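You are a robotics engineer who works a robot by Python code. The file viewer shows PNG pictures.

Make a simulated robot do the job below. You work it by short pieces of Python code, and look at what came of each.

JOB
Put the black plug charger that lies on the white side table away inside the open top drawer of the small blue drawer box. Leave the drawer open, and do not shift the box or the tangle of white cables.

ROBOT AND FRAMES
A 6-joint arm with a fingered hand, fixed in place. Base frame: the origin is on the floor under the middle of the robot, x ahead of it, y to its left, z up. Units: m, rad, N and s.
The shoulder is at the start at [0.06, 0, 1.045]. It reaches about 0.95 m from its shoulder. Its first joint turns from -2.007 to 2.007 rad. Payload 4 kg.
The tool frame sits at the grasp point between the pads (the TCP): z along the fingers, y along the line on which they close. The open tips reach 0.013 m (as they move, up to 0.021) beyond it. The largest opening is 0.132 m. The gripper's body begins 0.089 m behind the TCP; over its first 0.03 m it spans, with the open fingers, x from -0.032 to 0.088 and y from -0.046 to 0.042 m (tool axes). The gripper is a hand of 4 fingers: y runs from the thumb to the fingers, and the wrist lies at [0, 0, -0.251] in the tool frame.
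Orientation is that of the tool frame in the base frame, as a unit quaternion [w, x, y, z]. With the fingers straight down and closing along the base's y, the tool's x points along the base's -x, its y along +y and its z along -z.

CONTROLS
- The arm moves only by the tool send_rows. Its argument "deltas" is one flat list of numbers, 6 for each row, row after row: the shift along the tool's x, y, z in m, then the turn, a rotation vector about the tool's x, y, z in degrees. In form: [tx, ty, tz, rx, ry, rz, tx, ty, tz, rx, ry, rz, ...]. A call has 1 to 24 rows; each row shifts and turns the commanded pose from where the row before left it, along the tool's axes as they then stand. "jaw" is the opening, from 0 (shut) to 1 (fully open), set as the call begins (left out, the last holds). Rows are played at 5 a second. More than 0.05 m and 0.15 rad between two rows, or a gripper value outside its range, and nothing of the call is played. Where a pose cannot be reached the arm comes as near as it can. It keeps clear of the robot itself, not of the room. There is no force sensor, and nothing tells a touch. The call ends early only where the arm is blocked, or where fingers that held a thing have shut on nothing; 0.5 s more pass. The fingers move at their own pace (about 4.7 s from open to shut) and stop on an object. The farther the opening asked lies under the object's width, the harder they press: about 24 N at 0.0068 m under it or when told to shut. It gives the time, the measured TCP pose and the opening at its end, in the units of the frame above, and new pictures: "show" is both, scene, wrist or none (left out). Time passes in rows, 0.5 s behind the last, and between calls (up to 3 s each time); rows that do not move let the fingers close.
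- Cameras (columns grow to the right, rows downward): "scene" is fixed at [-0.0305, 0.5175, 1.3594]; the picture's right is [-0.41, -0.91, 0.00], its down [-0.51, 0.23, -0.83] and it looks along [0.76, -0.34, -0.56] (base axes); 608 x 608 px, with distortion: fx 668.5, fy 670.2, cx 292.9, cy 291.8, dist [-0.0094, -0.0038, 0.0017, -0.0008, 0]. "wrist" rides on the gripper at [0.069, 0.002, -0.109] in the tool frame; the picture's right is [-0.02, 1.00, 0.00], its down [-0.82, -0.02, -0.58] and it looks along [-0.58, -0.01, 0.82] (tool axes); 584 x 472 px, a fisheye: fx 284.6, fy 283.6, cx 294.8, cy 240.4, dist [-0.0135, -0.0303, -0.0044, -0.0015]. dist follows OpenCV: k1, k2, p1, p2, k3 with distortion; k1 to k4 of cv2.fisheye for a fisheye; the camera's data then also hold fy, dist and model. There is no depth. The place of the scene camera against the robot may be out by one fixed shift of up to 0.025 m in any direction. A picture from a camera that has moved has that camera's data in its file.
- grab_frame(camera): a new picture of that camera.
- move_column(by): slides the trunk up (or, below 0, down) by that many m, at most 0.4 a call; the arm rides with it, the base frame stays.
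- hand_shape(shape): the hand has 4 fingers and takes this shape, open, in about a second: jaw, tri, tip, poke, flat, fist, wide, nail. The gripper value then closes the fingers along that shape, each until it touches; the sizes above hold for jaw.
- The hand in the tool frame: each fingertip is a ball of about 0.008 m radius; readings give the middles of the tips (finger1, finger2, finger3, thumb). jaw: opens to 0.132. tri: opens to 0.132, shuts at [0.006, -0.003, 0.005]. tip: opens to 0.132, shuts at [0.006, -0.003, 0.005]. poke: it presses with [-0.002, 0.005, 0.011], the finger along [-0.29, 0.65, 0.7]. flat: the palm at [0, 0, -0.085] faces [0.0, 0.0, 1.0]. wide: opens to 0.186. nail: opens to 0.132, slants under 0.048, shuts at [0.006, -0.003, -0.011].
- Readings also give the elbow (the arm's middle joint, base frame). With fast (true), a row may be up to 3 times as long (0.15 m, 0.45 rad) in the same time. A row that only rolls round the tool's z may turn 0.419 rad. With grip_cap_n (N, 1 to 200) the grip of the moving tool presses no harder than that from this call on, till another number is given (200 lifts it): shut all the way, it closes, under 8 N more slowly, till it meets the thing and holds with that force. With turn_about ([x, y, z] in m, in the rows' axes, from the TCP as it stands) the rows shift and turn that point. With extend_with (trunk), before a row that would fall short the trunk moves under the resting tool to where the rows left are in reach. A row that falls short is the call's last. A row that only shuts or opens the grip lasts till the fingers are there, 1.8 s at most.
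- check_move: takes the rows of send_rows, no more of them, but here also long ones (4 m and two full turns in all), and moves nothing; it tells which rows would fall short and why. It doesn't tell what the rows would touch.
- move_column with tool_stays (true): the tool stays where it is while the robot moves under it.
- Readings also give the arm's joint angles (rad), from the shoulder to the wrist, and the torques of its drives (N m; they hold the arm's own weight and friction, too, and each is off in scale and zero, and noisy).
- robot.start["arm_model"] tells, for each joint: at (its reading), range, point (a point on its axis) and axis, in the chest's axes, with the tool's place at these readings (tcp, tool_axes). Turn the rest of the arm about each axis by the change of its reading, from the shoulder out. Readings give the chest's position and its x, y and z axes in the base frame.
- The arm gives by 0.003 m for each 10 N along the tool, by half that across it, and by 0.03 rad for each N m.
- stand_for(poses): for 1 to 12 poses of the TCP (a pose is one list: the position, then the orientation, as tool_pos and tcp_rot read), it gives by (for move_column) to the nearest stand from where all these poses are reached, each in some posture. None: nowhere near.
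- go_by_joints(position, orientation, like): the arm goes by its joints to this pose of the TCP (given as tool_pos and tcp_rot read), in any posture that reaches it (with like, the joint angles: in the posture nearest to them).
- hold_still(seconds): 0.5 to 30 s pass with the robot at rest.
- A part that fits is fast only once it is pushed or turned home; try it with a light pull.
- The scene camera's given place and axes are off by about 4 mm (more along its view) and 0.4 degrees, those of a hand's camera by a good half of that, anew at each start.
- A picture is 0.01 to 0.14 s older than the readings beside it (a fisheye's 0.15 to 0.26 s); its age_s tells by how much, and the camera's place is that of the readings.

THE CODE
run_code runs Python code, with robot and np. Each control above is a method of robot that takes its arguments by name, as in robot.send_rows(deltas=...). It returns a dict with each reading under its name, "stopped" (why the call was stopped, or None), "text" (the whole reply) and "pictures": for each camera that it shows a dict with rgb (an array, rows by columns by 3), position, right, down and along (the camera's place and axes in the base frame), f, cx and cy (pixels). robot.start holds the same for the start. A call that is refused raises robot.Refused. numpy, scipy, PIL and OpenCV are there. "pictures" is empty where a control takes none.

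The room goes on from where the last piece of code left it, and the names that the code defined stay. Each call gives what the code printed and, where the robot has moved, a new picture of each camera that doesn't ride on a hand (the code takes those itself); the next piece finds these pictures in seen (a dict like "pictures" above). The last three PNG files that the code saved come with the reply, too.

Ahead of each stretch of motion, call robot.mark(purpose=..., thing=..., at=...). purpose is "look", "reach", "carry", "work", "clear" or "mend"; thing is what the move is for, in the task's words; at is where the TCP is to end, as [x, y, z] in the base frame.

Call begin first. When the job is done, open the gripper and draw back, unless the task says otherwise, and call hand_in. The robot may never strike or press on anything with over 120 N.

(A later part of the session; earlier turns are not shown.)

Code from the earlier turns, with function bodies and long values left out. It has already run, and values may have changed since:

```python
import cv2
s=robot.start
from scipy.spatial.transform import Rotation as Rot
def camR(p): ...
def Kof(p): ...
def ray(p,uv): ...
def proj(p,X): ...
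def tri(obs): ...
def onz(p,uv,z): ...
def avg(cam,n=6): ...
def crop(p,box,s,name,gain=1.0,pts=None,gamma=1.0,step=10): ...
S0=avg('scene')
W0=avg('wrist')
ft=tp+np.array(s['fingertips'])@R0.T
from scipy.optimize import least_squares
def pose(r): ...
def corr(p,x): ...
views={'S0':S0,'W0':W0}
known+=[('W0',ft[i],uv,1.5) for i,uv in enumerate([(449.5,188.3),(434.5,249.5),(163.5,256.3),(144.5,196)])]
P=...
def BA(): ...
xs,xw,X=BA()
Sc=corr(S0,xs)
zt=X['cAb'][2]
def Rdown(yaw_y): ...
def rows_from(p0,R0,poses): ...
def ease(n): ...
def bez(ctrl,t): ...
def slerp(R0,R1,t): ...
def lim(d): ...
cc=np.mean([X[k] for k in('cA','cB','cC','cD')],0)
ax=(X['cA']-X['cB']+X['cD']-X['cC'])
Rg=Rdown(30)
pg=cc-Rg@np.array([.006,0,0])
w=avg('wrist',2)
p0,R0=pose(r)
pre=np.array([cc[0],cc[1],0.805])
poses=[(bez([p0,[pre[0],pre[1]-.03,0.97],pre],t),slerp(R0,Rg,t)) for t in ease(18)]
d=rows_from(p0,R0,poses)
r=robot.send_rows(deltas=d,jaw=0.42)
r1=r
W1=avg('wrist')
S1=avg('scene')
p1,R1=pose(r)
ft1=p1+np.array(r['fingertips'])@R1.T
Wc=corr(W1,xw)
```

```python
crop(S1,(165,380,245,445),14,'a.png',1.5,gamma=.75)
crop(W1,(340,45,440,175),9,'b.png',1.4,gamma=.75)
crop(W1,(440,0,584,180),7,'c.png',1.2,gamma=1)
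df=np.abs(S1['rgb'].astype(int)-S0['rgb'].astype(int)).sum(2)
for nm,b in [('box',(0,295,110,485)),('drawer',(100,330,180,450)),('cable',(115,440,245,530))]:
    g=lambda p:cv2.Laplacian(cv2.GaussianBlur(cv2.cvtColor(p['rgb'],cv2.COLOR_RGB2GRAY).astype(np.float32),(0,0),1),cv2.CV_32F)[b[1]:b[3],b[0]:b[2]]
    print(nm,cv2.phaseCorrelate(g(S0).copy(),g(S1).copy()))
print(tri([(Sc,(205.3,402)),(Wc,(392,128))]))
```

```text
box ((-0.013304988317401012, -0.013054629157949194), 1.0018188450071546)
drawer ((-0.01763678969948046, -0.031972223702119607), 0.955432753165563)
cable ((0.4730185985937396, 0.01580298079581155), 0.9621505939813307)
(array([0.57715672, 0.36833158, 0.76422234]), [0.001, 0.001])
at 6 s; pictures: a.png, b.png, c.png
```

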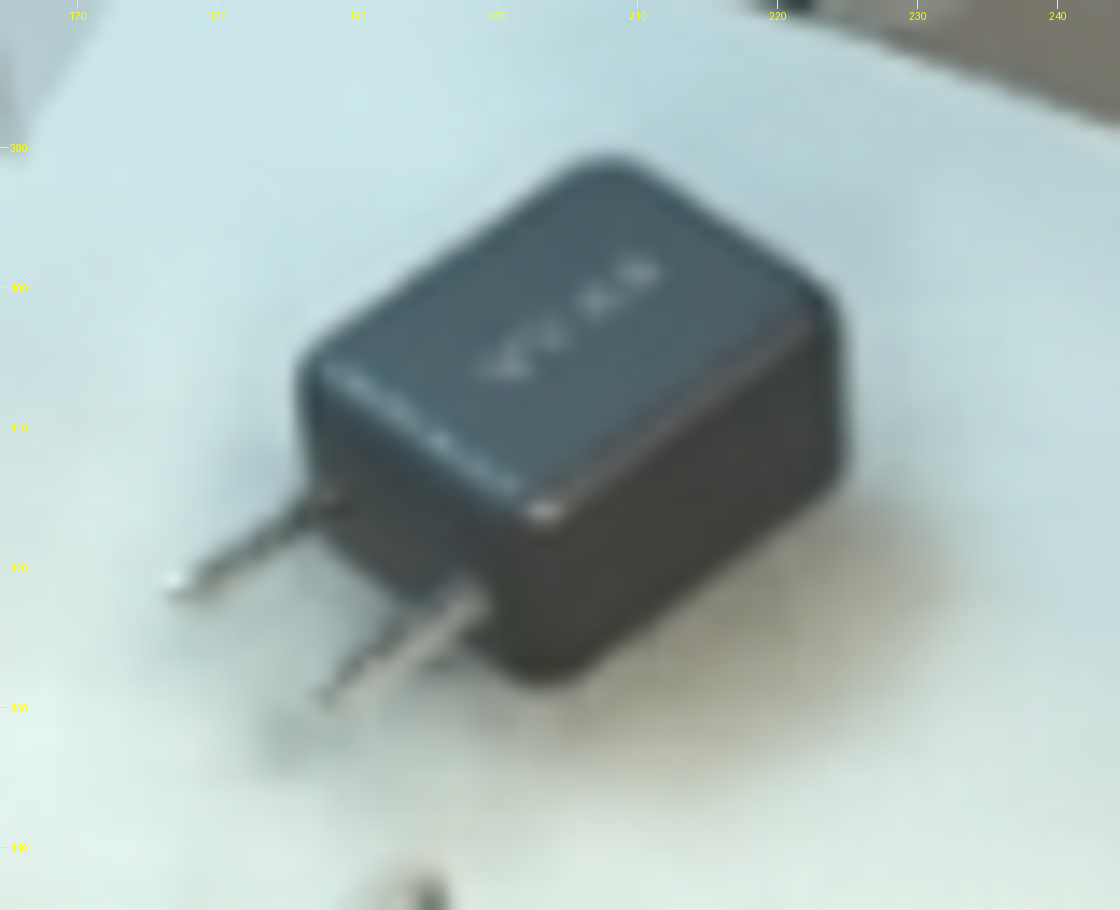

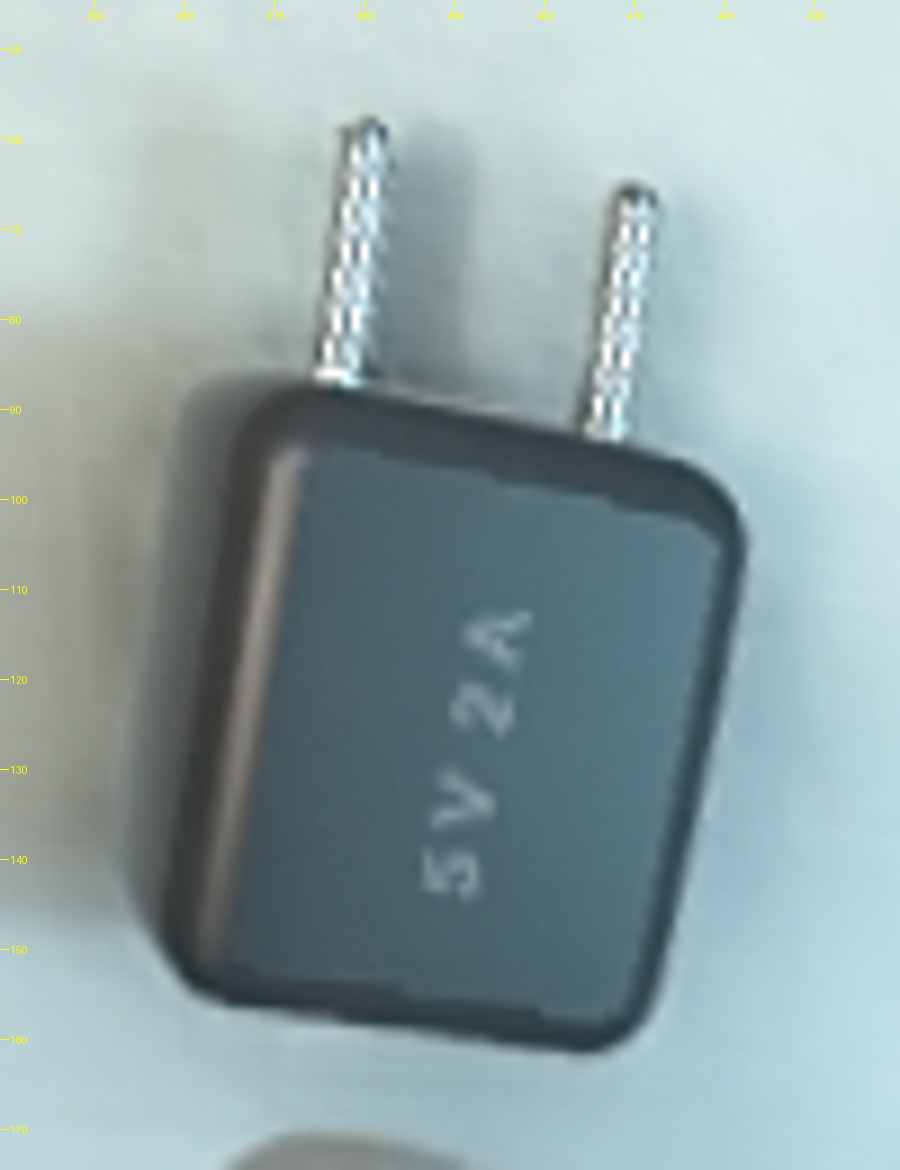

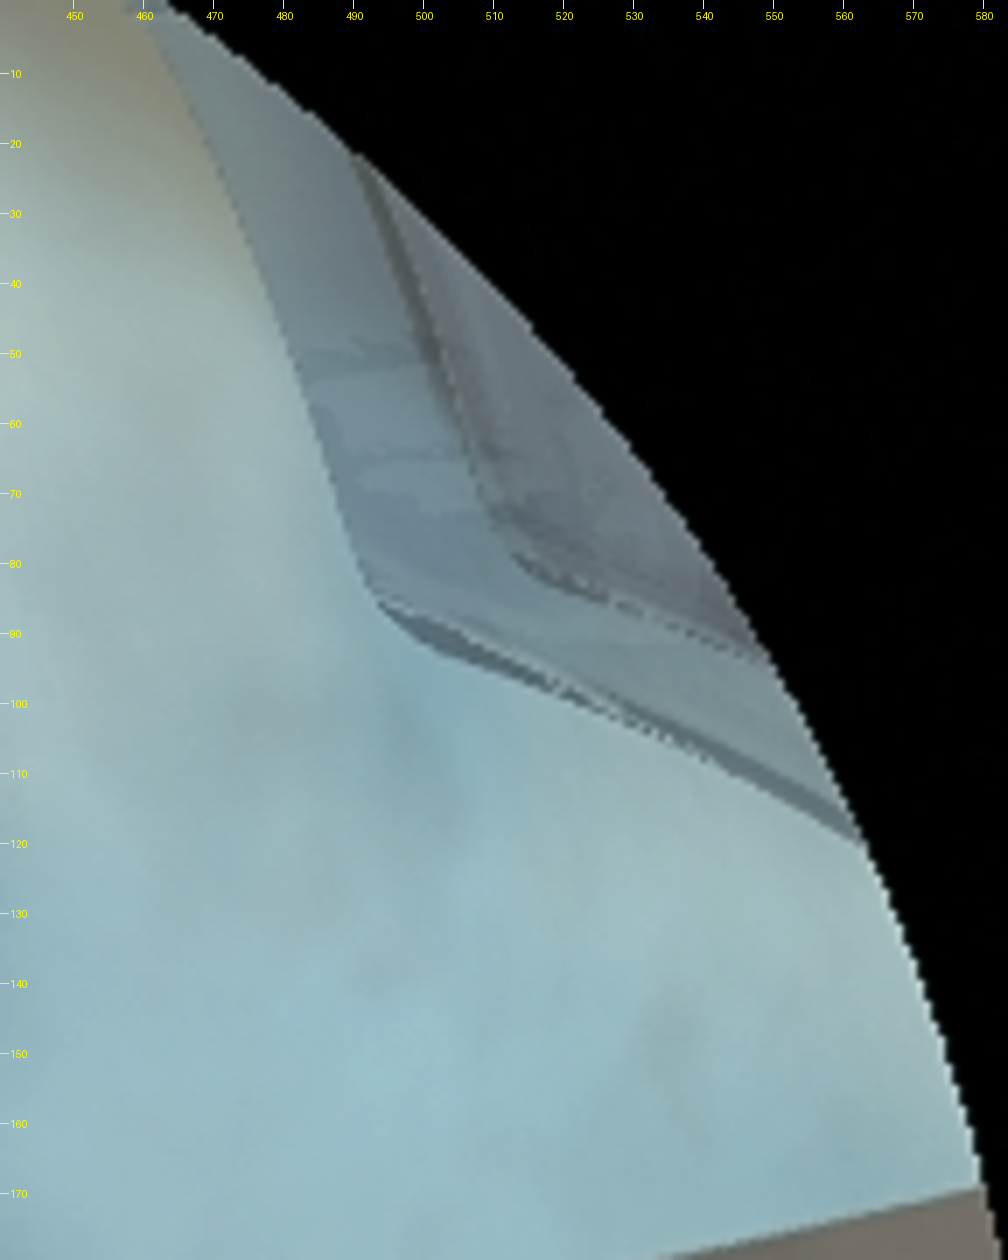

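```python
views.update(S1=S1,W1=W1)
known+=[('S1',ft1[i],uv,1.0) for i,uv in enumerate([(227.8,375.3),(246.5,359.8),(290.3,382.5),(273.8,398.5)])]
known+=[('W1',ft1[i],uv,1.5) for i,uv in enumerate([(375.8,186.5),(367.3,251),(230,255),(217.5,190)])]
P.update(n5={'S1':(210,398.8),'W1':(389.5,141.5)},nA={'S1':(200.7,405.6),'W1':(394.5,115.5)},nV={'S1':(207,401),'W1':(391,133)},
 np1={'S1':(187.6,429),'W1':(380.3,59)},np2={'S1':(177,421.3),'W1':(410,66.3)},
 drFb={'S0':(176,372),'W0':(555.5,171),'W1':(494,86)})
P['drF']['W1']=(563,120)
P['drF'].pop('W1')
xs,xw,X=BA()
Sc=corr(S0,xs);Wc=corr(W1,xw);W0c=corr(W0,xw)
print('prong spacing',np.linalg.norm(X['np1']-X['np2']))
# rounded-box silhouette fit
from scipy.spatial import ConvexHull
sph=np.array([[np.cos(a)*np.cos(b),np.sin(a)*np.cos(b),np.sin(b)] for a in np.linspace(0,2*np.pi,24,endpoint=False) for b in np.linspace(-np.pi/2,np.pi/2,13)])
def rbox(cx,cy,yaw,z0,L,Wd,H,rr):
    c=np.array([[i*(L/2-rr),j*(Wd/2-rr),H/2+k*(H/2-rr)] for i in(-1,0,1) for j in(-1,0,1) for k in(-1,1)])
    q=(c[:,None]+rr*sph[None]).reshape(-1,3)
    return q@Rot.from_euler('z',yaw).as_matrix().T+[cx,cy,z0]
def cp(box,s,l): return np.array([(box[0]+x/s-.5,box[1]+y/s-.5) for x,y in l])
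silS1=cp((165,380),14,[(610,152),(560,172),(450,252),(330,335),(297,380),(305,460),(345,567),(390,597),(500,665),(545,688),(600,660),(700,590),(820,503),(852,450),(846,350),(830,288),(750,230),(670,178)])
silW1=cp((340,45),9,[(450,402),(540,423),(680,458),(730,495),(747,550),(727,680),(697,830),(668,970),(645,1025),(590,1053),(450,1037),(300,1017),(215,1000),(165,945),(128,860),(135,740),(155,590),(178,440),(215,380)])
silS0=cp((220,380),14,[(525,172),(440,235),(330,335),(260,425),(268,510),(340,622),(470,690),(535,713),(620,660),(720,560),(795,470),(797,380),(760,283),(650,228)])
silW0=cp((475,105),16,[(485,270),(390,322),(290,385),(312,500),(340,600),(400,642),(450,672),(550,618),(638,560),(618,400),(550,303)])
def hd(p,pts,sil):
    h=ConvexHull(proj(p,pts));return (sil@h.equations[:,:2].T+h.equations[:,2]).max(1)
def res(x):
    a=rbox(*x[:8]);b=rbox(*x[8:11],*x[3:8])
    return np.concatenate([hd(Sc,a,silS1),hd(Wc,a,silW1),hd(Sc,b,silS0),hd(W0c,b,silW0)])
o=least_squares(res,[.577,.368,np.radians(112),.737,.04,.034,.024,.003,.551,.309,np.radians(120)],x_scale=[.001,.001,.02,.001,.001,.001,.001,.001,.001,.001,.02],diff_step=None)
ch=o.x;print(ch.round(4),np.degrees(ch[2]),np.std(o.fun))
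def hull(p,pts):
    q=proj(p,pts);v=ConvexHull(q).vertices;return q[np.r_[v,v[0]]]
crop(W1,(340,45,440,175),7,'b.png',1.4,gamma=.75,pts=[(hull(Wc,rbox(*ch[:8])),'red')])
crop(S1,(165,380,245,445),10,'a.png',1.5,gamma=.75,pts=[(hull(Sc,rbox(*ch[:8])),'red')])
```

```text
cost 32.177850246711806 n 119 [-0.003   0.0095 -0.0094 -0.0055 -0.0006 -0.0004 -0.0021 -0.0004 -0.002
  0.0043 -0.0022 -0.0004]
txt [0.5506 0.3097 0.7579] [0.0017 0.0011 0.002 ] {'S0': [0.0, 0.0], 'W0': [0.0, 0.0]}
cA [0.5273 0.318  0.7581] [0.0017 0.0011 0.002 ] {'S0': [-0.2, -0.2], 'W0': [-0.2, -0.4]}
cB [0.5443 0.2874 0.7583] [0.0017 0.0011 0.0019] {'S0': [-0.1, -0.1], 'W0': [-0.1, -0.2]}
cC [0.5715 0.3028 0.7572] [0.0018 0.0011 0.002 ] {'S0': [-0.1, -0.1], 'W0': [-0.1, -0.1]}
cD [0.5535 0.3334 0.7568] [0.0018 0.0011 0.002 ] {'S0': [-0.0, -0.0], 'W0': [-0.0, -0.0]}
cAb [0.5271 0.3184 0.7364] [0.0018 0.0011 0.0021] {'S0': [0.1, 0.1], 'W0': [0.1, 0.2]}
cBb [0.5453 0.2868 0.7359] [0.0017 0.0011 0.002 ] {'S0': [-0.1, -0.1], 'W0': [-0.1, -0.1]}
p1 [0.5214 0.3387 0.7475] [0.0018 0.0011 0.0021] {'S0': [0.3, 0.3], 'W0': [0.3, 0.5]}
p2 [0.5377 0.3483 0.7475] [0.0019 0.0011 0.0021] {'S0': [0.1, 0.1], 'W0': [0.1, 0.2]}
lidF [0.6418 0.475  0.8752] [0.0024 0.0011 0.0021] {'S0': [-0.0, -0.1], 'W0': [-0.1, -0.1]}
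drF [0.5699 0.4065 0.8693] [0.002  0.0011 0.002 ] {'S0': [0.3, 0.4], 'W0': [0.4, 0.6]}
room [ 2.2056 -0.6791  0.0047] [0.0187 0.0096 0.0097] {'S0': [-0.4, 0.2], 'W0': [-0.7, -0.0]}
n5 [0.5827 0.361  0.7587] [0.0014 0.0006 0.0027] {'S1': [1.1, 0.1], 'W1': [0.4, -0.3]}
nA [0.5767 0.3757 0.7575] [0.0012 0.0006 0.0025] {'S1': [1.0, 0.2], 'W1': [0.4, -0.3]}
nV [0.5806 0.3658 0.7584] [0.0013 0.0006 0.0026] {'S1': [1.2, 0.1], 'W1': [0.5, -0.3]}
np1 [0.5542 0.4011 0.7475] [0.0008 0.0007 0.002 ] {'S1': [0.8, 0.2], 'W1': [0.3, -0.2]}
np2 [0.5715 0.409  0.7476] [0.001  0.0007 0.0021] {'S1': [1.3, 0.5], 'W1': [0.7, -0.3]}
drFb [0.572  0.4057 0.8314] [0.0011 0.0007 0.0016] {'S0': [-1.8, -1.9], 'W0': [-0.6, -1.7], 'W1': [-0.5, 0.1]}
prong spacing 0.019052688451046636
[0.5795 0.3694 2.0062 0.7335 0.0428 0.0358 0.0261 0.0062 0.5495 0.3104
 2.12  ] 114.9496315520377 0.31607149508035004
at 6 s; pictures: b.png, a.png
```

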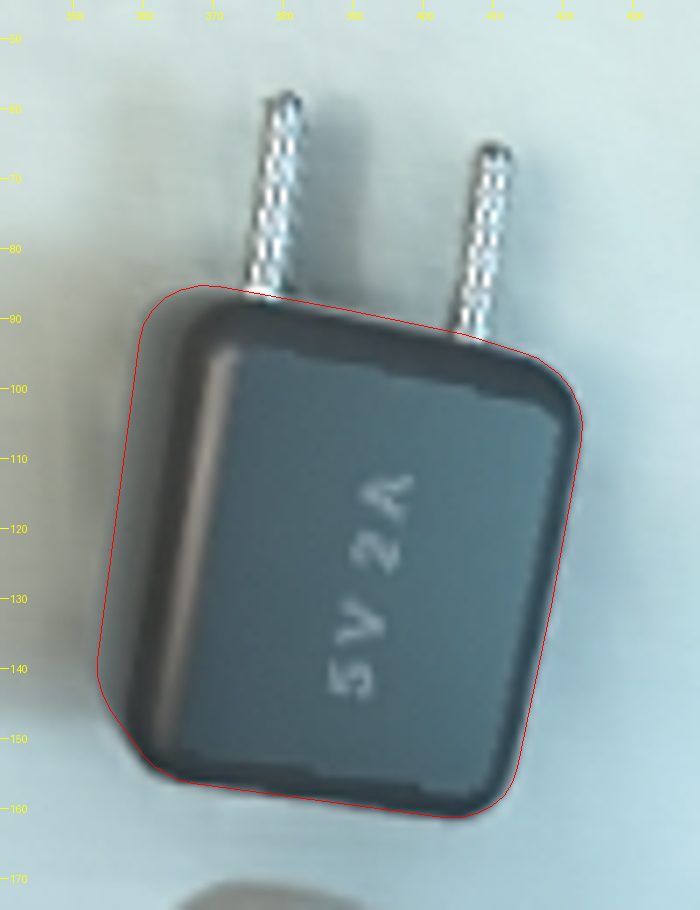

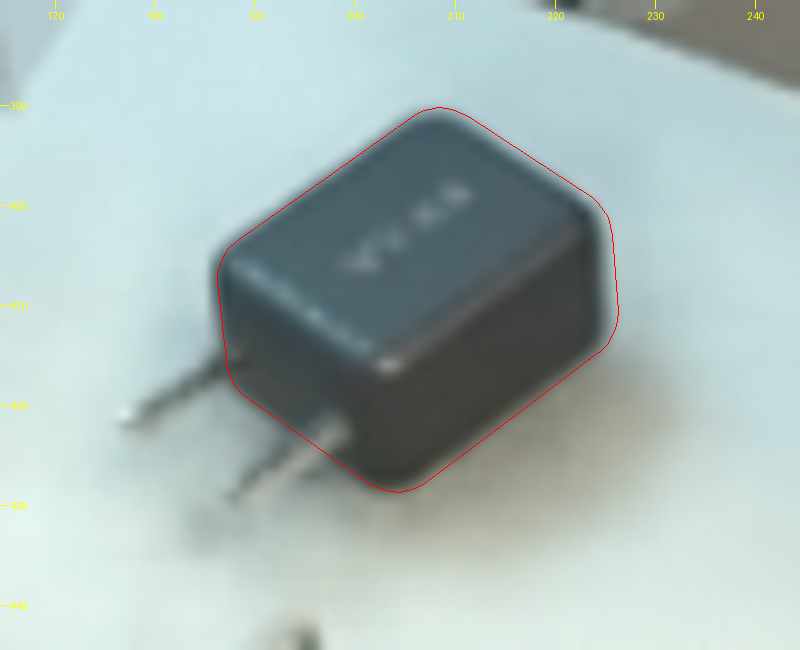

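```python
tl=lambda Xw:(R1.T@(Xw-p1)).round(4)
for n,a,b in [('f1 pip',(209,341),(476,232)),('f1 dip',(215,364),(421,186.5)),('th dip',(272,390.5),(185,194.5)),('f2 dip',(234.3,348.5),(405,258.5)),('f3 dip',(297.5,378.5),(192,262.5))]:
    q,e=tri([(Sc,a),(Wc,b)]);print(n,tl(q),e)
def ontool(p,uv,ax,val):
    o=R1.T@(p['position']-p1);d=R1.T@ray(p,uv);return (o+d*(val-o[ax])/d[ax]).round(4)
for y in(-.03,-.02,-.012,0):print('backbox',ontool(Sc,(287.3,267.5),1,y),ontool(Sc,(287.3,284),1,y))
for uv,y in[((195.5,326),.013),((202.5,313),.013),((217,339),-.009),((223,326),-.009),((213,318),-.009),((206,331),-.009)]:print('cam',ontool(Sc,uv,1,y))
def Rgr(yaw,tilt): return Rdown(yaw)@Rot.from_euler('y',tilt,degrees=True).as_matrix()
cen=np.array([ch[0],ch[1],0.747])
for tilt in(0,-8,-12):
    Rt=Rgr(205,tilt);pt=cen-Rt@[0,0,.005];print('tool z',Rt[:,2].round(3))
    poses=[(p1,Rdown(30+175*t)) for t in(.3,.6,.9)]+[(pt,Rt)]
    print(robot.check_move(deltas=rows_from(p1,R1,poses))['text'])
am=s['arm_model']
def fk(q):
    T=np.eye(4)
    for i in range(7):
        if i==2:continue
        a=np.array(am['axis'][i]);o=np.array(am['point'][i]);Q=Rot.from_rotvec(a/np.linalg.norm(a)*(q[i]-am['at'][i])).as_matrix()
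        M=np.eye(4);M[:3,:3]=Q;M[:3,3]=o-Q@o;T=T@M
    return T[:3,:3]@am['tcp']+T[:3,3]+s['chest position'],T[:3,:3]@np.array(am['tool_axes']).T
def ik(p,R,q0):
    f=lambda q:np.r_[fk(q)[0]-p,.3*Rot.from_matrix(fk(q)[1].T@R).as_rotvec(),q[2]]
    return least_squares(f,q0).x
q0=np.array(r1['joint angles']);print(fk(q0)[0]);q0[6]=-2.9
for tilt in(0,-8,-12):
    Rt=Rgr(205,tilt);print(tilt,ik(cen-Rt@[0,0,.005],Rt,q0).round(3))
crop(S1,(185,235,325,410),7,'a.png',1.8,gamma=.7)
```

```text
f1 pip [ 0.0368  0.0432 -0.0592] [0.0011, 0.0011]
f1 dip [ 0.0271  0.0471 -0.0141] [0.0017, 0.0017]
th dip [ 0.0271 -0.0426 -0.0174] [0.0009, 0.0009]
f2 dip [-0.0172  0.0528 -0.0052] [0.0017, 0.0017]
f3 dip [-0.0124 -0.0511 -0.011 ] [0.0016, 0.0016]
backbox [-0.022 -0.03  -0.158] [-0.022 -0.03  -0.136]
backbox [-0.0358 -0.02   -0.1473] [-0.0357 -0.02   -0.1248]
backbox [-0.0468 -0.012  -0.1388] [-0.0467 -0.012  -0.1158]
backbox [-0.0633  0.     -0.126 ] [-0.0633  0.     -0.1023]
cam [ 0.085   0.013  -0.1233]
cam [ 0.0729  0.013  -0.1332]
cam [ 0.0768 -0.009  -0.1107]
cam [ 0.0661 -0.009  -0.1214]
cam [ 0.0804 -0.009  -0.1406]
cam [ 0.0922 -0.009  -0.131 ]
tool z [ 0.  0. -1.]
every row is in reach
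fingertips at the last pose, as now bent (base frame): [[0.556, 0.339, 0.747], [0.541, 0.372, 0.747], [0.605, 0.401, 0.746], [0.621, 0.369, 0.747]]
tool z [-0.059  0.126 -0.99 ]
would fall short: row 4 (row 4: joint 6 at its end (1 is at the shoulder); short by 0.018 m and 0.087 rad; the last pose is in reach with the trunk moved by -0.3 m; with extend_with the robot looks for a place from which the rows are in reach)
fingertips at the last pose, as now bent (base frame): [[0.556, 0.339, 0.744], [0.541, 0.372, 0.749], [0.605, 0.401, 0.749], [0.62, 0.369, 0.744]]
tool z [-0.088  0.188 -0.978]
would fall short: row 4 (row 4: joint 6 at its end (1 is at the shoulder); short by 0.027 m and 0.14 rad; another posture of the arm reaches the last pose; with extend_with the robot looks for a place from which the rows are in reach)
fingertips at the last pose, as now bent (base frame): [[0.556, 0.339, 0.743], [0.541, 0.371, 0.75], [0.605, 0.401, 0.75], [0.62, 0.369, 0.743]]
[0.55256302 0.30752256 0.80319901]
0 [-0.62   1.188 -0.     1.033 -0.     0.921 -2.958]
-8 [-0.564  1.176  0.     1.072  0.179  0.884 -3.127]
-12 [-0.536  1.176 -0.     1.084  0.272  0.879 -3.215]
at 6 s; pictures: scene, a.png
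```

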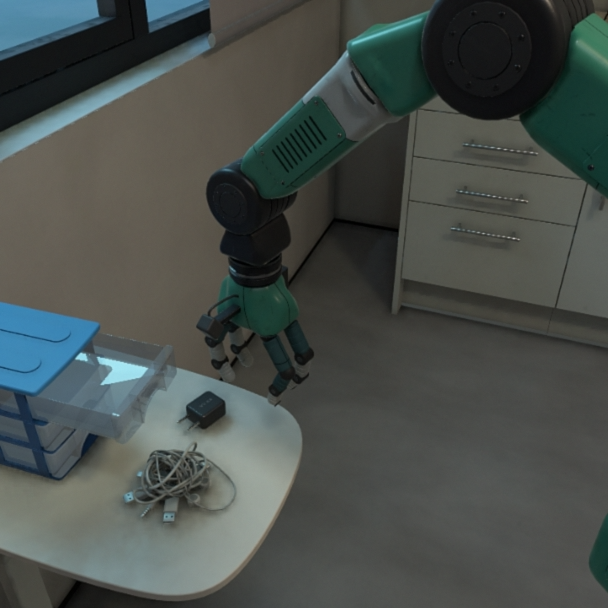

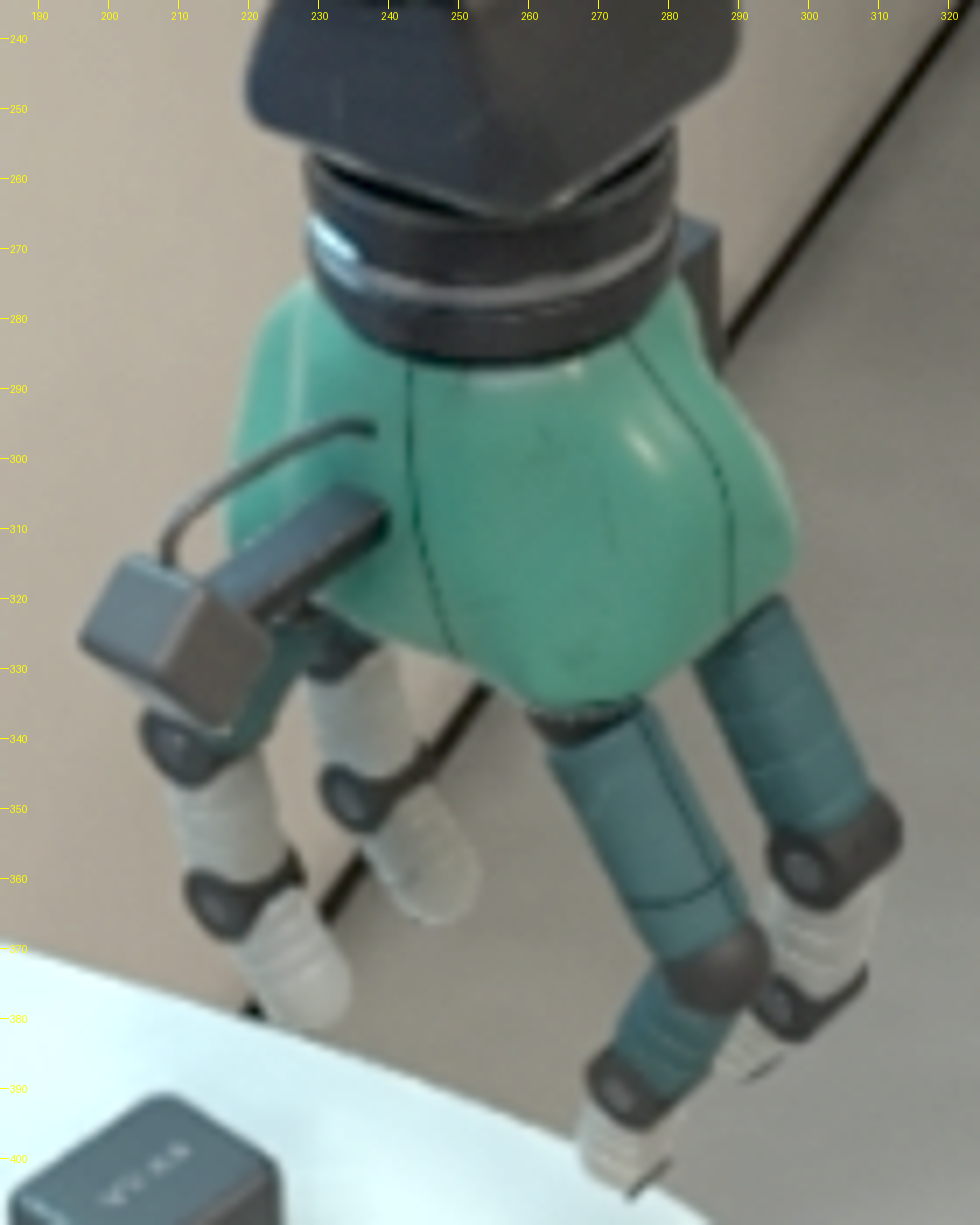

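```python
def handpts(w):
    t=w/2+.008;S=[]
    for sx in(-1,1):
        for sy in(-1,1):
            J=np.array([[t,.005,.0085],[.045+(t-.035)*.8,-.016,.0095],[.055+(t-.035)*.45,-.045,.011],[.032,-.088,.012]])
            for a,b in zip(J,J[1:]):
                for u in np.linspace(0,1,6):
                    q=a+(b-a)*u;S.append([sx*.018,sy*q[0],q[1],q[2]])
    def bx(lo,hi,n=7):
        for x in np.linspace(lo[0],hi[0],n):
            for y in np.linspace(lo[1],hi[1],2*n):
                for z in np.linspace(lo[2],hi[2],n):S.append([x,y,z,0])
    bx([-.033,-.046,-.138],[.033,.046,-.087]);bx([.03,-.012,-.14],[.092,.016,-.102],5);bx([-.05,-.02,-.16],[-.03,.02,-.119],4)
    return np.array(S)
def sdbox(Pw,o,yaw,lo,hi):
    q=(Pw-o)@Rot.from_euler('z',yaw,degrees=True).as_matrix();dd=np.maximum(np.array(lo)-q,q-np.array(hi))
    return np.linalg.norm(np.maximum(dd,0),axis=1)+np.minimum(dd.max(1),0)
def clear(p,R,w):
    H=handpts(w);Pw=p+H[:,:3]@R.T
    return dict(drawer=round(float((sdbox(Pw,[.570,.4045,0],48,[0,0,.829],[.1,.118,.871])-H[:,3]).min()),4),
      charger=round(float((sdbox(Pw,[ch[0],ch[1],0],115,[-.0215,-.018,.734],[.0215,.018,.76])-H[:,3]).min()),4),table=round(float((Pw[:,2]-H[:,3]).min()-.7345),4))
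print('corner top from wrist ray',onz(Wc,(563,120),.866),onz(Wc,(494,86),.831),onz(Wc,(470,20),.831))
Rt=Rgr(199,-6);cen=np.array([ch[0],ch[1],0.749]);pt=cen-Rt@[0,0,.005]
av=np.array([np.cos(ch[2]),np.sin(ch[2]),0])
pre2=pt+[0,0,.030]-.008*av
print(pt,pre2,clear(pt,Rt,.055),ik(pt,Rt,q0).round(3),ik(pre2,Rt,q0).round(3))
def trap(n,k):
    v=np.minimum(1,np.minimum(np.arange(1,n+1),np.arange(n,0,-1))/k);return np.cumsum(v)/v.sum()
poses=[]
for t in trap(24,3.5):
    u=t**1.6
    poses.append((p1+(pre2-p1)*np.array([u,u,t**2.5]),Rgr(29.8+(199-29.8)*t,-6*t**3)))
for q,Q in poses[1::2]:print(q.round(3),clear(q,Q,.055))
d=rows_from(p1,R1,poses);print(lim(d));print(robot.check_move(deltas=d)['text'])
print(robot.check_move(deltas=rows_from(p1,R1,poses[3::4]+[(pt,Rt),(pt+[0,0,.06]-.03*av,Rt)]))['text'])
```

```text
corner top from wrist ray [0.57491187 0.40594271 0.866     ] [0.57244856 0.40608289 0.831     ] [0.55189513 0.42134984 0.831     ]
[0.57971586 0.36886845 0.75397261] [0.58309043 0.36161502 0.78397261] {'drawer': 0.0065, 'charger': 0.0069, 'table': 0.0041} [-0.579  1.166 -0.     1.084  0.133  0.87  -2.979] [-0.566  1.112  0.     1.1    0.129  0.91  -2.985]
[0.551 0.308 0.804] {'drawer': 0.0402, 'charger': 0.0307, 'table': 0.0562}
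[0.552 0.31  0.804] {'drawer': 0.0294, 'charger': 0.0314, 'table': 0.0561}
[0.554 0.313 0.804] {'drawer': 0.0247, 'charger': 0.0312, 'table': 0.0557}
[0.556 0.316 0.803] {'drawer': 0.0263, 'charger': 0.0296, 'table': 0.055}
[0.559 0.321 0.802] {'drawer': 0.0157, 'charger': 0.0287, 'table': 0.0539}
[0.562 0.326 0.801] {'drawer': 0.0152, 'charger': 0.0274, 'table': 0.0524}
[0.565 0.331 0.799] {'drawer': 0.0224, 'charger': 0.0257, 'table': 0.0503}
[0.569 0.337 0.796] {'drawer': 0.0295, 'charger': 0.0244, 'table': 0.0477}
[0.573 0.344 0.793] {'drawer': 0.0302, 'charger': 0.0225, 'table': 0.0444}
[0.577 0.351 0.79 ] {'drawer': 0.0274, 'charger': 0.0201, 'table': 0.0405}
[0.581 0.358 0.786] {'drawer': 0.0234, 'charger': 0.0172, 'table': 0.0363}
[0.583 0.362 0.784] {'drawer': 0.0214, 'charger': 0.0159, 'table': 0.0341}
(np.float64(0.0048), np.float64(0.138))
every row is in reach
fingertips at the last pose, as now bent (base frame): [[0.557, 0.335, 0.777], [0.545, 0.368, 0.78], [0.612, 0.391, 0.78], [0.624, 0.357, 0.777]]
every row is in reach
fingertips at the last pose, as now bent (base frame): [[0.565, 0.315, 0.807], [0.554, 0.349, 0.811], [0.62, 0.371, 0.81], [0.633, 0.338, 0.807]]
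at 6 s; pictures: scene
```

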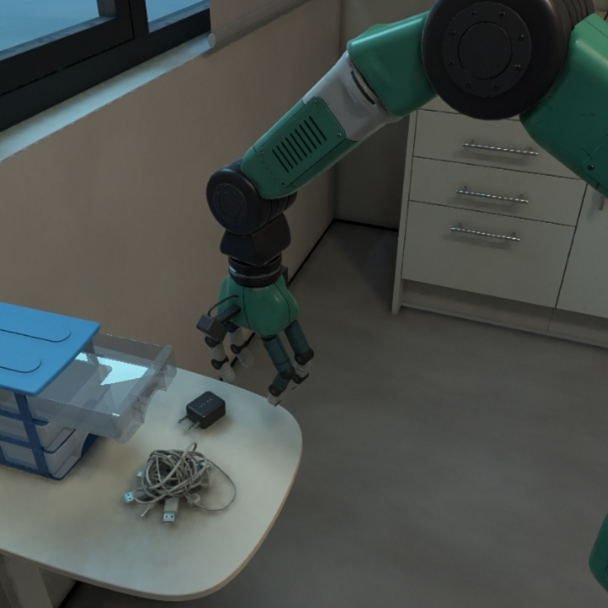

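```python
poses=[(p1+(pre2-p1)*np.array([t**2,t**2,t**2.5]),Rgr(29.8+(199-29.8)*t,-6*t**3)) for t in trap(24,3.5)]
d=rows_from(pre,Rg,poses);print(lim(d))
robot.mark(purpose='reach',thing='black plug charger',at=[float(v) for v in pt])
r=robot.send_rows(deltas=d);print(r['text'],r['stopped'])
r2=r;W2=avg('wrist');S2=avg('scene')
p2,R2=pose(r);ft2=p2+np.array(r['fingertips'])@R2.T
print(p2-pre2,np.degrees(Rot.from_matrix(Rt.T@R2).as_rotvec()))
W2c=corr(W2,xw)
crop(W2,(150,100,450,340),4,'a.png',1.3,step=20,pts=[(hull(W2c,rbox(*ch[:8])),'red')]+[([q],'cyan') for q in proj(W2c,ft2)])
crop(S2,(110,230,310,450),6,'b.png',1.4,step=20,pts=[(hull(Sc,rbox(*ch[:8])),'red')]+[([q],'red') for q in proj(Sc,ft2)])
```

```text
(np.float64(0.0056), np.float64(0.138))
time_s: 11.1
tool_pos: [0.5835, 0.3602, 0.7824]
tcp_rot: [-0.032, 0.813, -0.58, -0.04]
width: 0.0554
shape: jaw
fingertips: [[0.0187, 0.035, 0.0054], [-0.0177, 0.0352, 0.0049], [-0.0176, -0.0353, 0.0054], [0.0179, -0.0363, 0.0046]]
joint angles: [-0.564, 1.112, 0.0, 1.108, 0.127, 0.897, -2.986]
joint torques: [1.58, -34.85, -0.84, -7.33, 0.11, 0.23, -0.13]
elbow: [0.3685, 0.193, 1.1838]
joints allow a turn about the tool's z of: [5.934, 0.0]
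trunk travel left (down, up): [-0.752, 0.238]
chest position: [0.001, -0.0007, 1.0442]
chest axes: [[1.0, 0.0, 0.0], [0.0, 1.0, 0.0001], [0.0, -0.0001, 1.0]] None
[ 0.00040957 -0.00141502 -0.00157261] [ 0.32356924  0.13636955 -0.00829423]
at 11 s; pictures: scene, a.png, b.png
```

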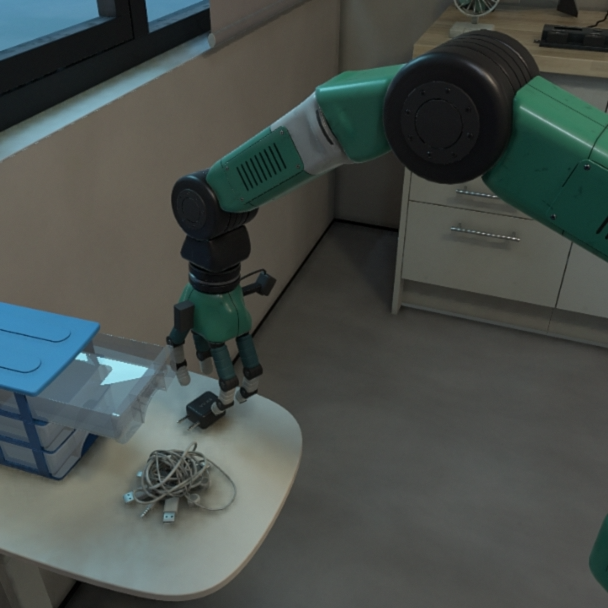

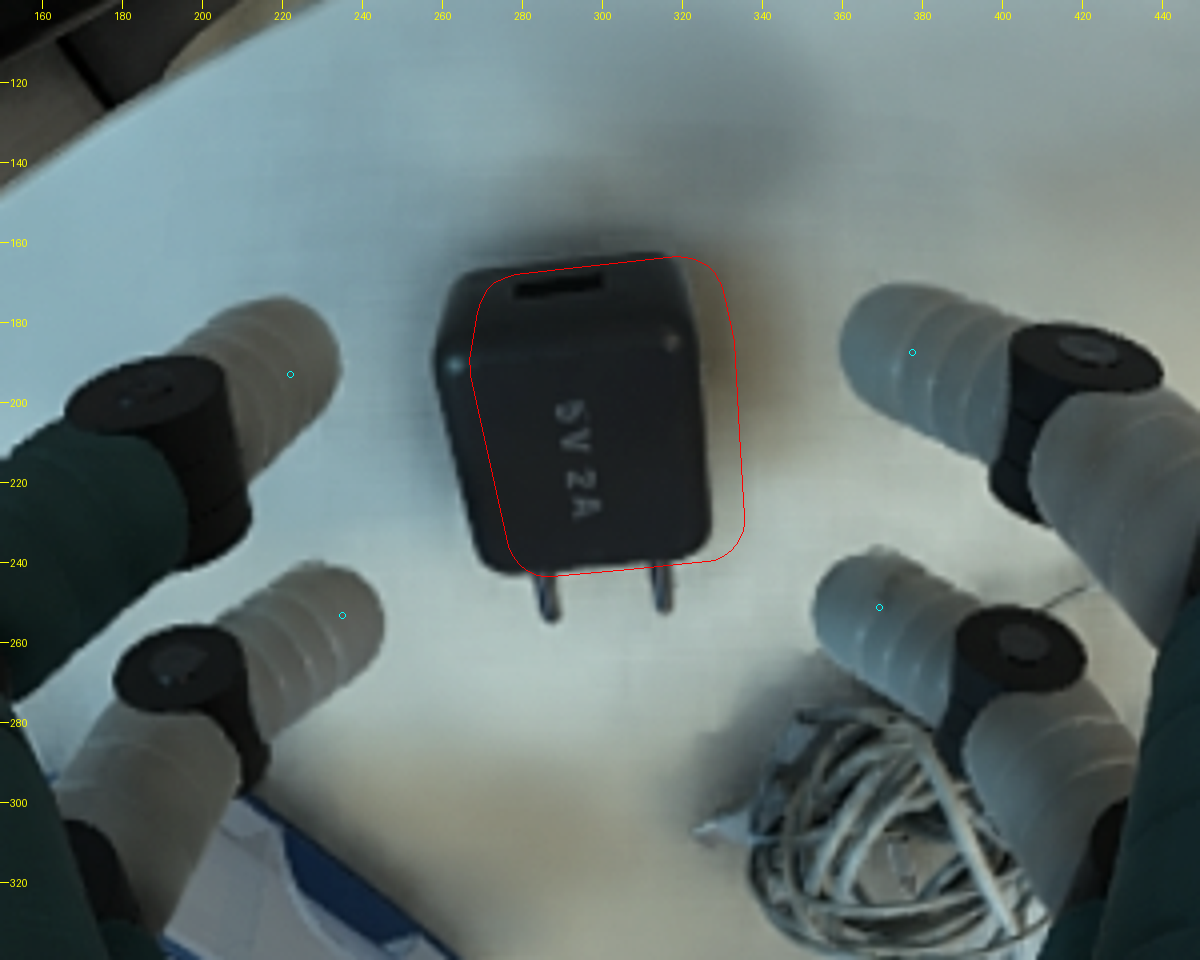

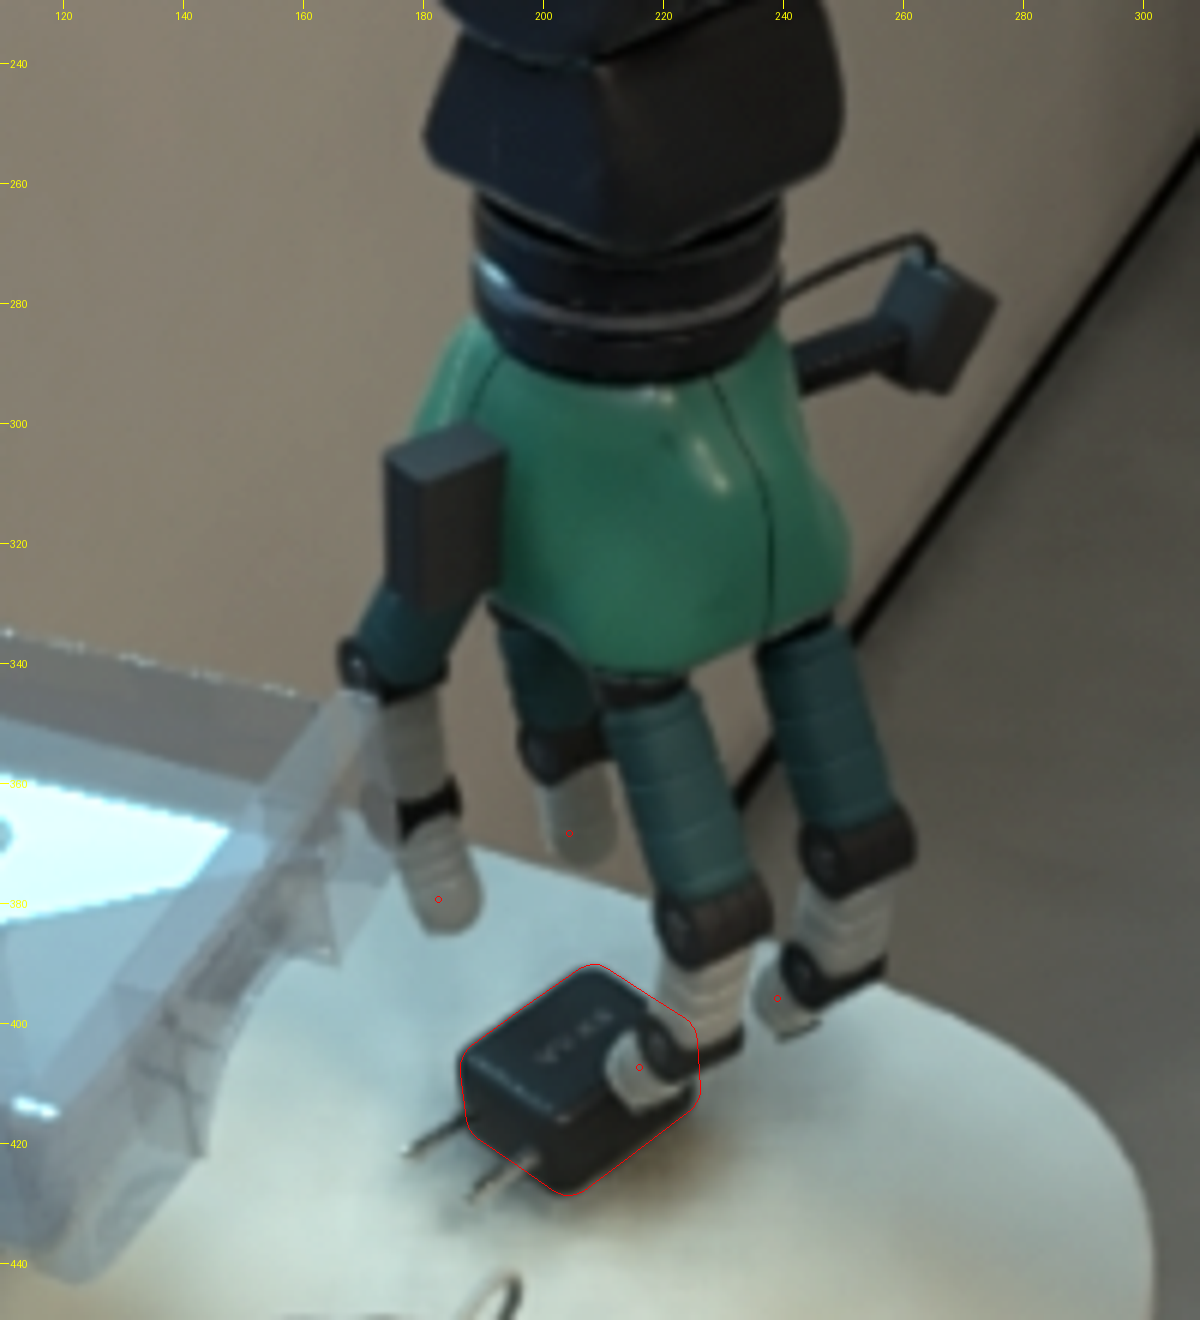

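```python
views.update(S2=S2,W2=W2)
known+=[('S2',ft2[i],uv,1.0) for i,uv in enumerate([(240.8,395.8),(216.5,407.3),(183.6,379),(206.3,367.5)])]
for n,uv in dict(n5=(292,202),nV=(293.2,209.5),nA=(296,226),np1=(315.5,250.5),np2=(287.3,253)).items():P[n]['W2']=uv
xs,xw,X=BA()
Sc=corr(S0,xs);Wc=corr(W1,xw);W0c=corr(W0,xw);W2c=corr(W2,xw)
silW2=cp((150,100),4,[(470,270),(560,260),(660,252),(685,275),(698,340),(706,430),(712,520),(695,553),(600,567),(505,573),(476,550),(455,465),(434,365),(442,310)])
def res(x):
    a=rbox(*x[:8]);b=rbox(*x[8:11],*x[3:8])
    return np.concatenate([hd(Sc,a,silS1),hd(Wc,a,silW1),hd(W2c,a,silW2),hd(Sc,b,silS0),hd(W0c,b,silW0)])
o=least_squares(res,ch,x_scale=[.001,.001,.02,.001,.001,.001,.001,.001,.001,.001,.02]);ch=o.x;print(ch.round(4),np.degrees(ch[2]),np.std(o.fun))
def ontool(p,uv,ax,val,pp,RR):
    o=RR.T@(p['position']-pp);d=RR.T@ray(p,uv);return (o+d*(val-o[ax])/d[ax]).round(4)
def intool(p,pp,RR):
    q=dict(p);q['position']=RR.T@(p['position']-pp)
    for k in('right','down','along'):q[k]=RR.T@p[k]
    return q
q,e=tri([(intool(Sc,p1,R1),(287.3,267.5)),(intool(Sc,p2,R2),(173.7,305.3))]);print('block top corner',q,e)
for uv in[(179,309.5),(194,303.5),(187.5,299.5)]:print(ontool(Sc,uv,2,q[2],p2,R2))
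print('bottom',ontool(Sc,(179.5,332),0,q[0],p2,R2))
crop(W2,(0,0,584,472),2,'a.png',1.5,step=50)
```

```text
cost 61.013856852140975 n 137 [-0.0029  0.0076 -0.0124 -0.0076 -0.002   0.0013 -0.0006 -0.0004 -0.0027
  0.0058 -0.0016  0.0013]
txt [0.5498 0.3117 0.7588] [0.0017 0.0011 0.0019] {'S0': [-0.1, -0.1], 'W0': [-0.1, -0.1]}
cA [0.5266 0.32   0.7591] [0.0017 0.0011 0.0019] {'S0': [-0.3, -0.3], 'W0': [-0.3, -0.5]}
cB [0.5435 0.2893 0.7592] [0.0016 0.0011 0.0018] {'S0': [-0.2, -0.2], 'W0': [-0.2, -0.3]}
cC [0.5708 0.3047 0.7581] [0.0017 0.0011 0.0019] {'S0': [-0.1, -0.1], 'W0': [-0.1, -0.2]}
cD [0.5528 0.3353 0.7578] [0.0018 0.0011 0.0019] {'S0': [-0.1, -0.1], 'W0': [-0.1, -0.2]}
cAb [0.5263 0.3204 0.7374] [0.0017 0.0011 0.002 ] {'S0': [0.0, 0.0], 'W0': [0.0, 0.0]}
cBb [0.5445 0.2888 0.7368] [0.0017 0.0011 0.0019] {'S0': [-0.2, -0.1], 'W0': [-0.1, -0.3]}
p1 [0.5207 0.3408 0.7484] [0.0018 0.0011 0.002 ] {'S0': [0.2, 0.2], 'W0': [0.2, 0.3]}
p2 [0.537  0.3504 0.7485] [0.0018 0.0011 0.002 ] {'S0': [0.0, 0.0], 'W0': [0.0, 0.0]}
lidF [0.6416 0.4769 0.8764] [0.0024 0.001  0.002 ] {'S0': [-0.0, -0.1], 'W0': [-0.1, -0.1]}
drF [0.5696 0.4082 0.8705] [0.002  0.001  0.0019] {'S0': [0.2, 0.3], 'W0': [0.4, 0.5]}
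room [ 2.2022 -0.6748  0.0027] [0.0184 0.0095 0.0097] {'S0': [-0.2, 0.1], 'W0': [-0.4, 0.1]}
n5 [0.5859 0.3625 0.7559] [0.0004 0.0004 0.0008] {'S1': [0.7, 0.1], 'W1': [1.5, -0.3], 'W2': [0.9, -0.5]}
nA [0.579  0.3774 0.7563] [0.0004 0.0005 0.0008] {'S1': [0.7, -0.1], 'W1': [1.2, -0.4], 'W2': [0.8, -0.5]}
nV [0.5838 0.3673 0.7556] [0.0004 0.0004 0.0008] {'S1': [0.8, 0.2], 'W1': [1.4, -0.3], 'W2': [0.9, -0.5]}
np1 [0.5569 0.4032 0.744 ] [0.0004 0.0005 0.0009] {'S1': [0.3, 0.9], 'W1': [0.9, 0.3], 'W2': [0.7, 0.1]}
np2 [0.5746 0.4112 0.744 ] [0.0004 0.0006 0.0009] {'S1': [0.7, 1.1], 'W1': [1.1, 0.3], 'W2': [0.6, 0.0]}
drFb [0.5735 0.4071 0.8316] [0.0011 0.0007 0.0014] {'S0': [-1.8, -2.5], 'W0': [-1.2, -1.1], 'W1': [-0.7, -0.1]}
[0.5823 0.3707 2.0058 0.7315 0.0438 0.0365 0.0257 0.0062 0.5508 0.312
 2.1621] 114.92117990820375 0.6356831800217366
block top corner [-0.05181953 -0.00655682 -0.13435772] [0.0005, 0.0005]
[-0.0519  0.0048 -0.1344]
[-0.031   0.0043 -0.1344]
[-0.0318 -0.0071 -0.1344]
bottom [-0.0518  0.0051 -0.1041]
at 11 s; pictures: a.png
```

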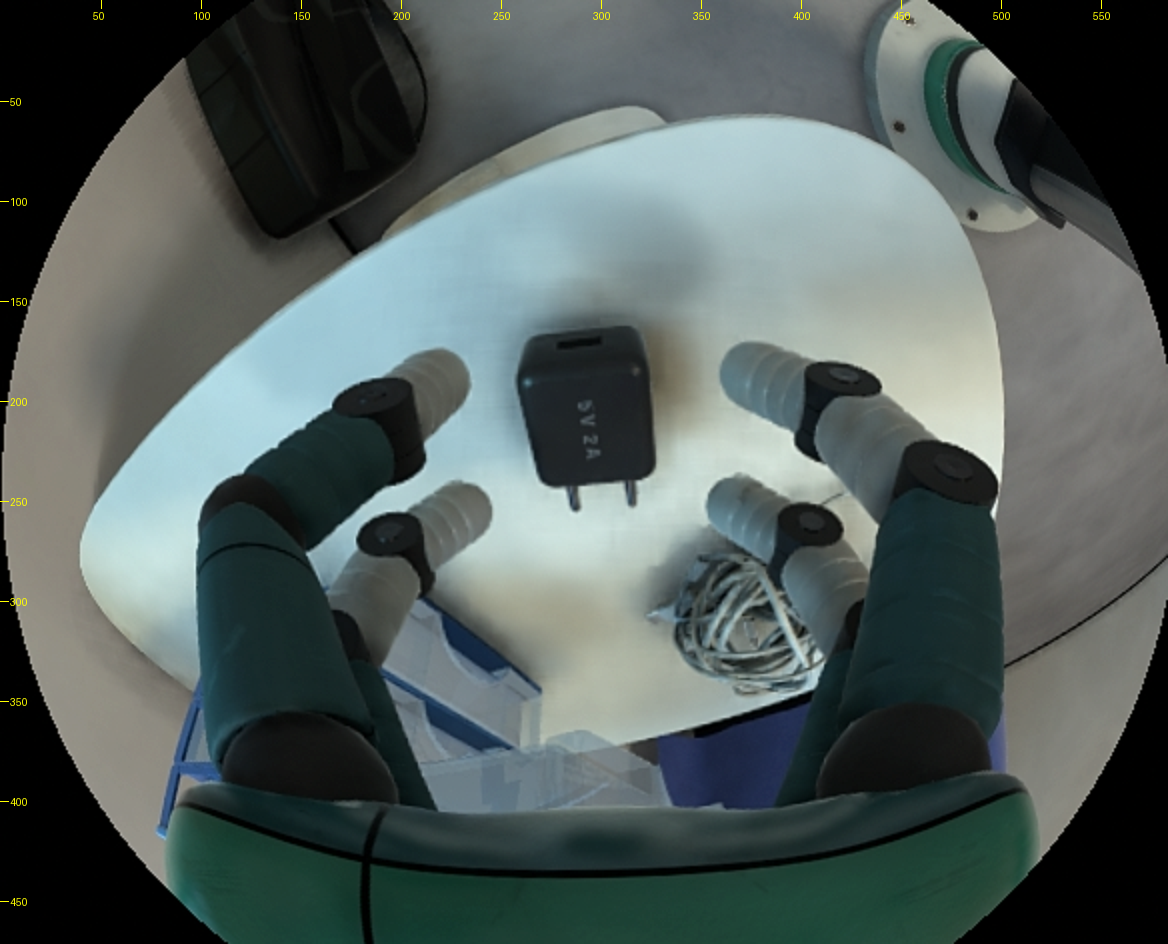

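```python
def handpts(w,block=True):
    t=w/2+.008;S=[]
    for sx in(-1,1):
        for sy in(-1,1):
            J=np.array([[t,.005,.008],[.045+(t-.035)*.8,-.016,.0095],[.055+(t-.035)*.45,-.045,.011],[.032,-.088,.012]])
            for a,b in zip(J,J[1:]):
                for u in np.linspace(0,1,8):
                    q=a+(b-a)*u;S.append([sx*.018,sy*q[0],q[1],q[2]])
    def bx(lo,hi,n=7):
        for x in np.linspace(lo[0],hi[0],n):
            for y in np.linspace(lo[1],hi[1],2*n):
                for z in np.linspace(lo[2],hi[2],n):S.append([x,y,z,0])
    bx([-.033,-.046,-.138],[.033,.046,-.087]);bx([.03,-.012,-.14],[.092,.016,-.102],5);bx([-.052,-.0065,-.135],[-.03,.0055,-.104],4)
    return np.array(S)
def clear(p,R,w):
    H=handpts(w);Pw=p+H[:,:3]@R.T
    return dict(drawer=round(float((sdbox(Pw,[.573,.4065,0],48,[0,0,.828],[.1,.118,.869])-H[:,3]).min()),4),
      charger=round(float((sdbox(Pw,[ch[0],ch[1],0],115,[-.022,-.018,.732],[.022,.018,.757])-H[:,3]).min()),4),table=round(float((Pw[:,2]-H[:,3]).min()-.732),4))
q2=np.array(r2['joint angles']);print(ik(p2,R2,q2).round(3))
cen=np.array([ch[0],ch[1],0.747])
for dz in(0,-.1,-.2,-.3):
  for th,ph in[(8,0),(10,0),(12,0),(6,4),(7,3),(8,3),(5,6)]:
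    yaw=200
    for it in range(3):
        Rt2=Rgr(yaw,-th)@Rot.from_euler('x',ph,degrees=True).as_matrix();pt2=cen-Rt2@[0,0,.005]
        q=ik(pt2-[0,0,dz],Rt2,q2);yaw=min(205,yaw+np.degrees(q[6]+2.985))
    print(dz,th,ph,round(yaw,1),Rt2[:,2].round(2),clear(pt2,Rt2,.055))
```

```text
[-0.566  1.109  0.     1.111  0.126  0.896 -2.985]
0 8 0 196.8 [-0.04  0.13 -0.99] {'drawer': 0.0006, 'charger': 0.0066, 'table': 0.0045}
0 10 0 194.0 [-0.04  0.17 -0.98] {'drawer': 0.0047, 'charger': 0.0057, 'table': 0.0039}
0 12 0 191.0 [-0.04  0.2  -0.98] {'drawer': 0.0087, 'charger': 0.0047, 'table': 0.0033}
0 6 4 199.7 [ 0.03  0.12 -0.99] {'drawer': 0.0023, 'charger': 0.0076, 'table': 0.0027}
0 7 3 198.3 [ 0.01  0.13 -0.99] {'drawer': 0.0007, 'charger': 0.0071, 'table': 0.003}
0 8 3 196.9 [ 0.01  0.15 -0.99] {'drawer': 0.001, 'charger': 0.0066, 'table': 0.0027}
0 5 6 201.3 [ 0.07  0.12 -0.99] {'drawer': 0.0057, 'charger': 0.008, 'table': 0.0017}
-0.1 8 0 198.8 [-0.04  0.13 -0.99] {'drawer': 0.0006, 'charger': 0.0074, 'table': 0.0045}
-0.1 10 0 196.6 [-0.05  0.17 -0.98] {'drawer': 0.0047, 'charger': 0.0065, 'table': 0.0039}
-0.1 12 0 194.3 [-0.05  0.2  -0.98] {'drawer': 0.0088, 'charger': 0.0057, 'table': 0.0033}
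-0.1 6 4 201.1 [ 0.03  0.12 -0.99] {'drawer': 0.0031, 'charger': 0.0081, 'table': 0.0027}
-0.1 7 3 199.9 [ 0.01  0.13 -0.99] {'drawer': 0.0017, 'charger': 0.0077, 'table': 0.003}
-0.1 8 3 198.8 [ 0.    0.15 -0.99] {'drawer': 0.002, 'charger': 0.0073, 'table': 0.0027}
-0.1 5 6 202.3 [ 0.06  0.12 -0.99] {'drawer': 0.0065, 'charger': 0.0084, 'table': 0.0017}
-0.2 8 0 200.9 [-0.05  0.13 -0.99] {'drawer': 0.0007, 'charger': 0.0082, 'table': 0.0045}
-0.2 10 0 199.4 [-0.06  0.16 -0.98] {'drawer': 0.0046, 'charger': 0.0076, 'table': 0.0039}
-0.2 12 0 197.7 [-0.06  0.2  -0.98] {'drawer': 0.0087, 'charger': 0.007, 'table': 0.0033}
-0.2 6 4 202.5 [ 0.02  0.12 -0.99] {'drawer': 0.004, 'charger': 0.0086, 'table': 0.0027}
-0.2 7 3 201.7 [ 0.    0.13 -0.99] {'drawer': 0.0027, 'charger': 0.0084, 'table': 0.003}
-0.2 8 3 200.9 [-0.    0.15 -0.99] {'drawer': 0.0031, 'charger': 0.0081, 'table': 0.0027}
-0.2 5 6 203.4 [ 0.06  0.12 -0.99] {'drawer': 0.0073, 'charger': 0.0088, 'table': 0.0017}
-0.3 8 0 203.8 [-0.06  0.13 -0.99] {'drawer': 0.0004, 'charger': 0.0091, 'table': 0.0045}
-0.3 10 0 202.8 [-0.07  0.16 -0.98] {'drawer': 0.0043, 'charger': 0.0088, 'table': 0.0039}
-0.3 12 0 201.8 [-0.08  0.19 -0.98] {'drawer': 0.0085, 'charger': 0.0085, 'table': 0.0033}
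-0.3 6 4 204.2 [ 0.02  0.12 -0.99] {'drawer': 0.0051, 'charger': 0.0091, 'table': 0.0027}
-0.3 7 3 203.8 [-0.    0.13 -0.99] {'drawer': 0.0039, 'charger': 0.0091, 'table': 0.003}
-0.3 8 3 203.3 [-0.01  0.15 -0.99] {'drawer': 0.0045, 'charger': 0.0089, 'table': 0.0027}
-0.3 5 6 204.6 [ 0.06  0.12 -0.99] {'drawer': 0.0081, 'charger': 0.0092, 'table': 0.0017}
at 11 s; pictures: none, as the robot has not moved
```

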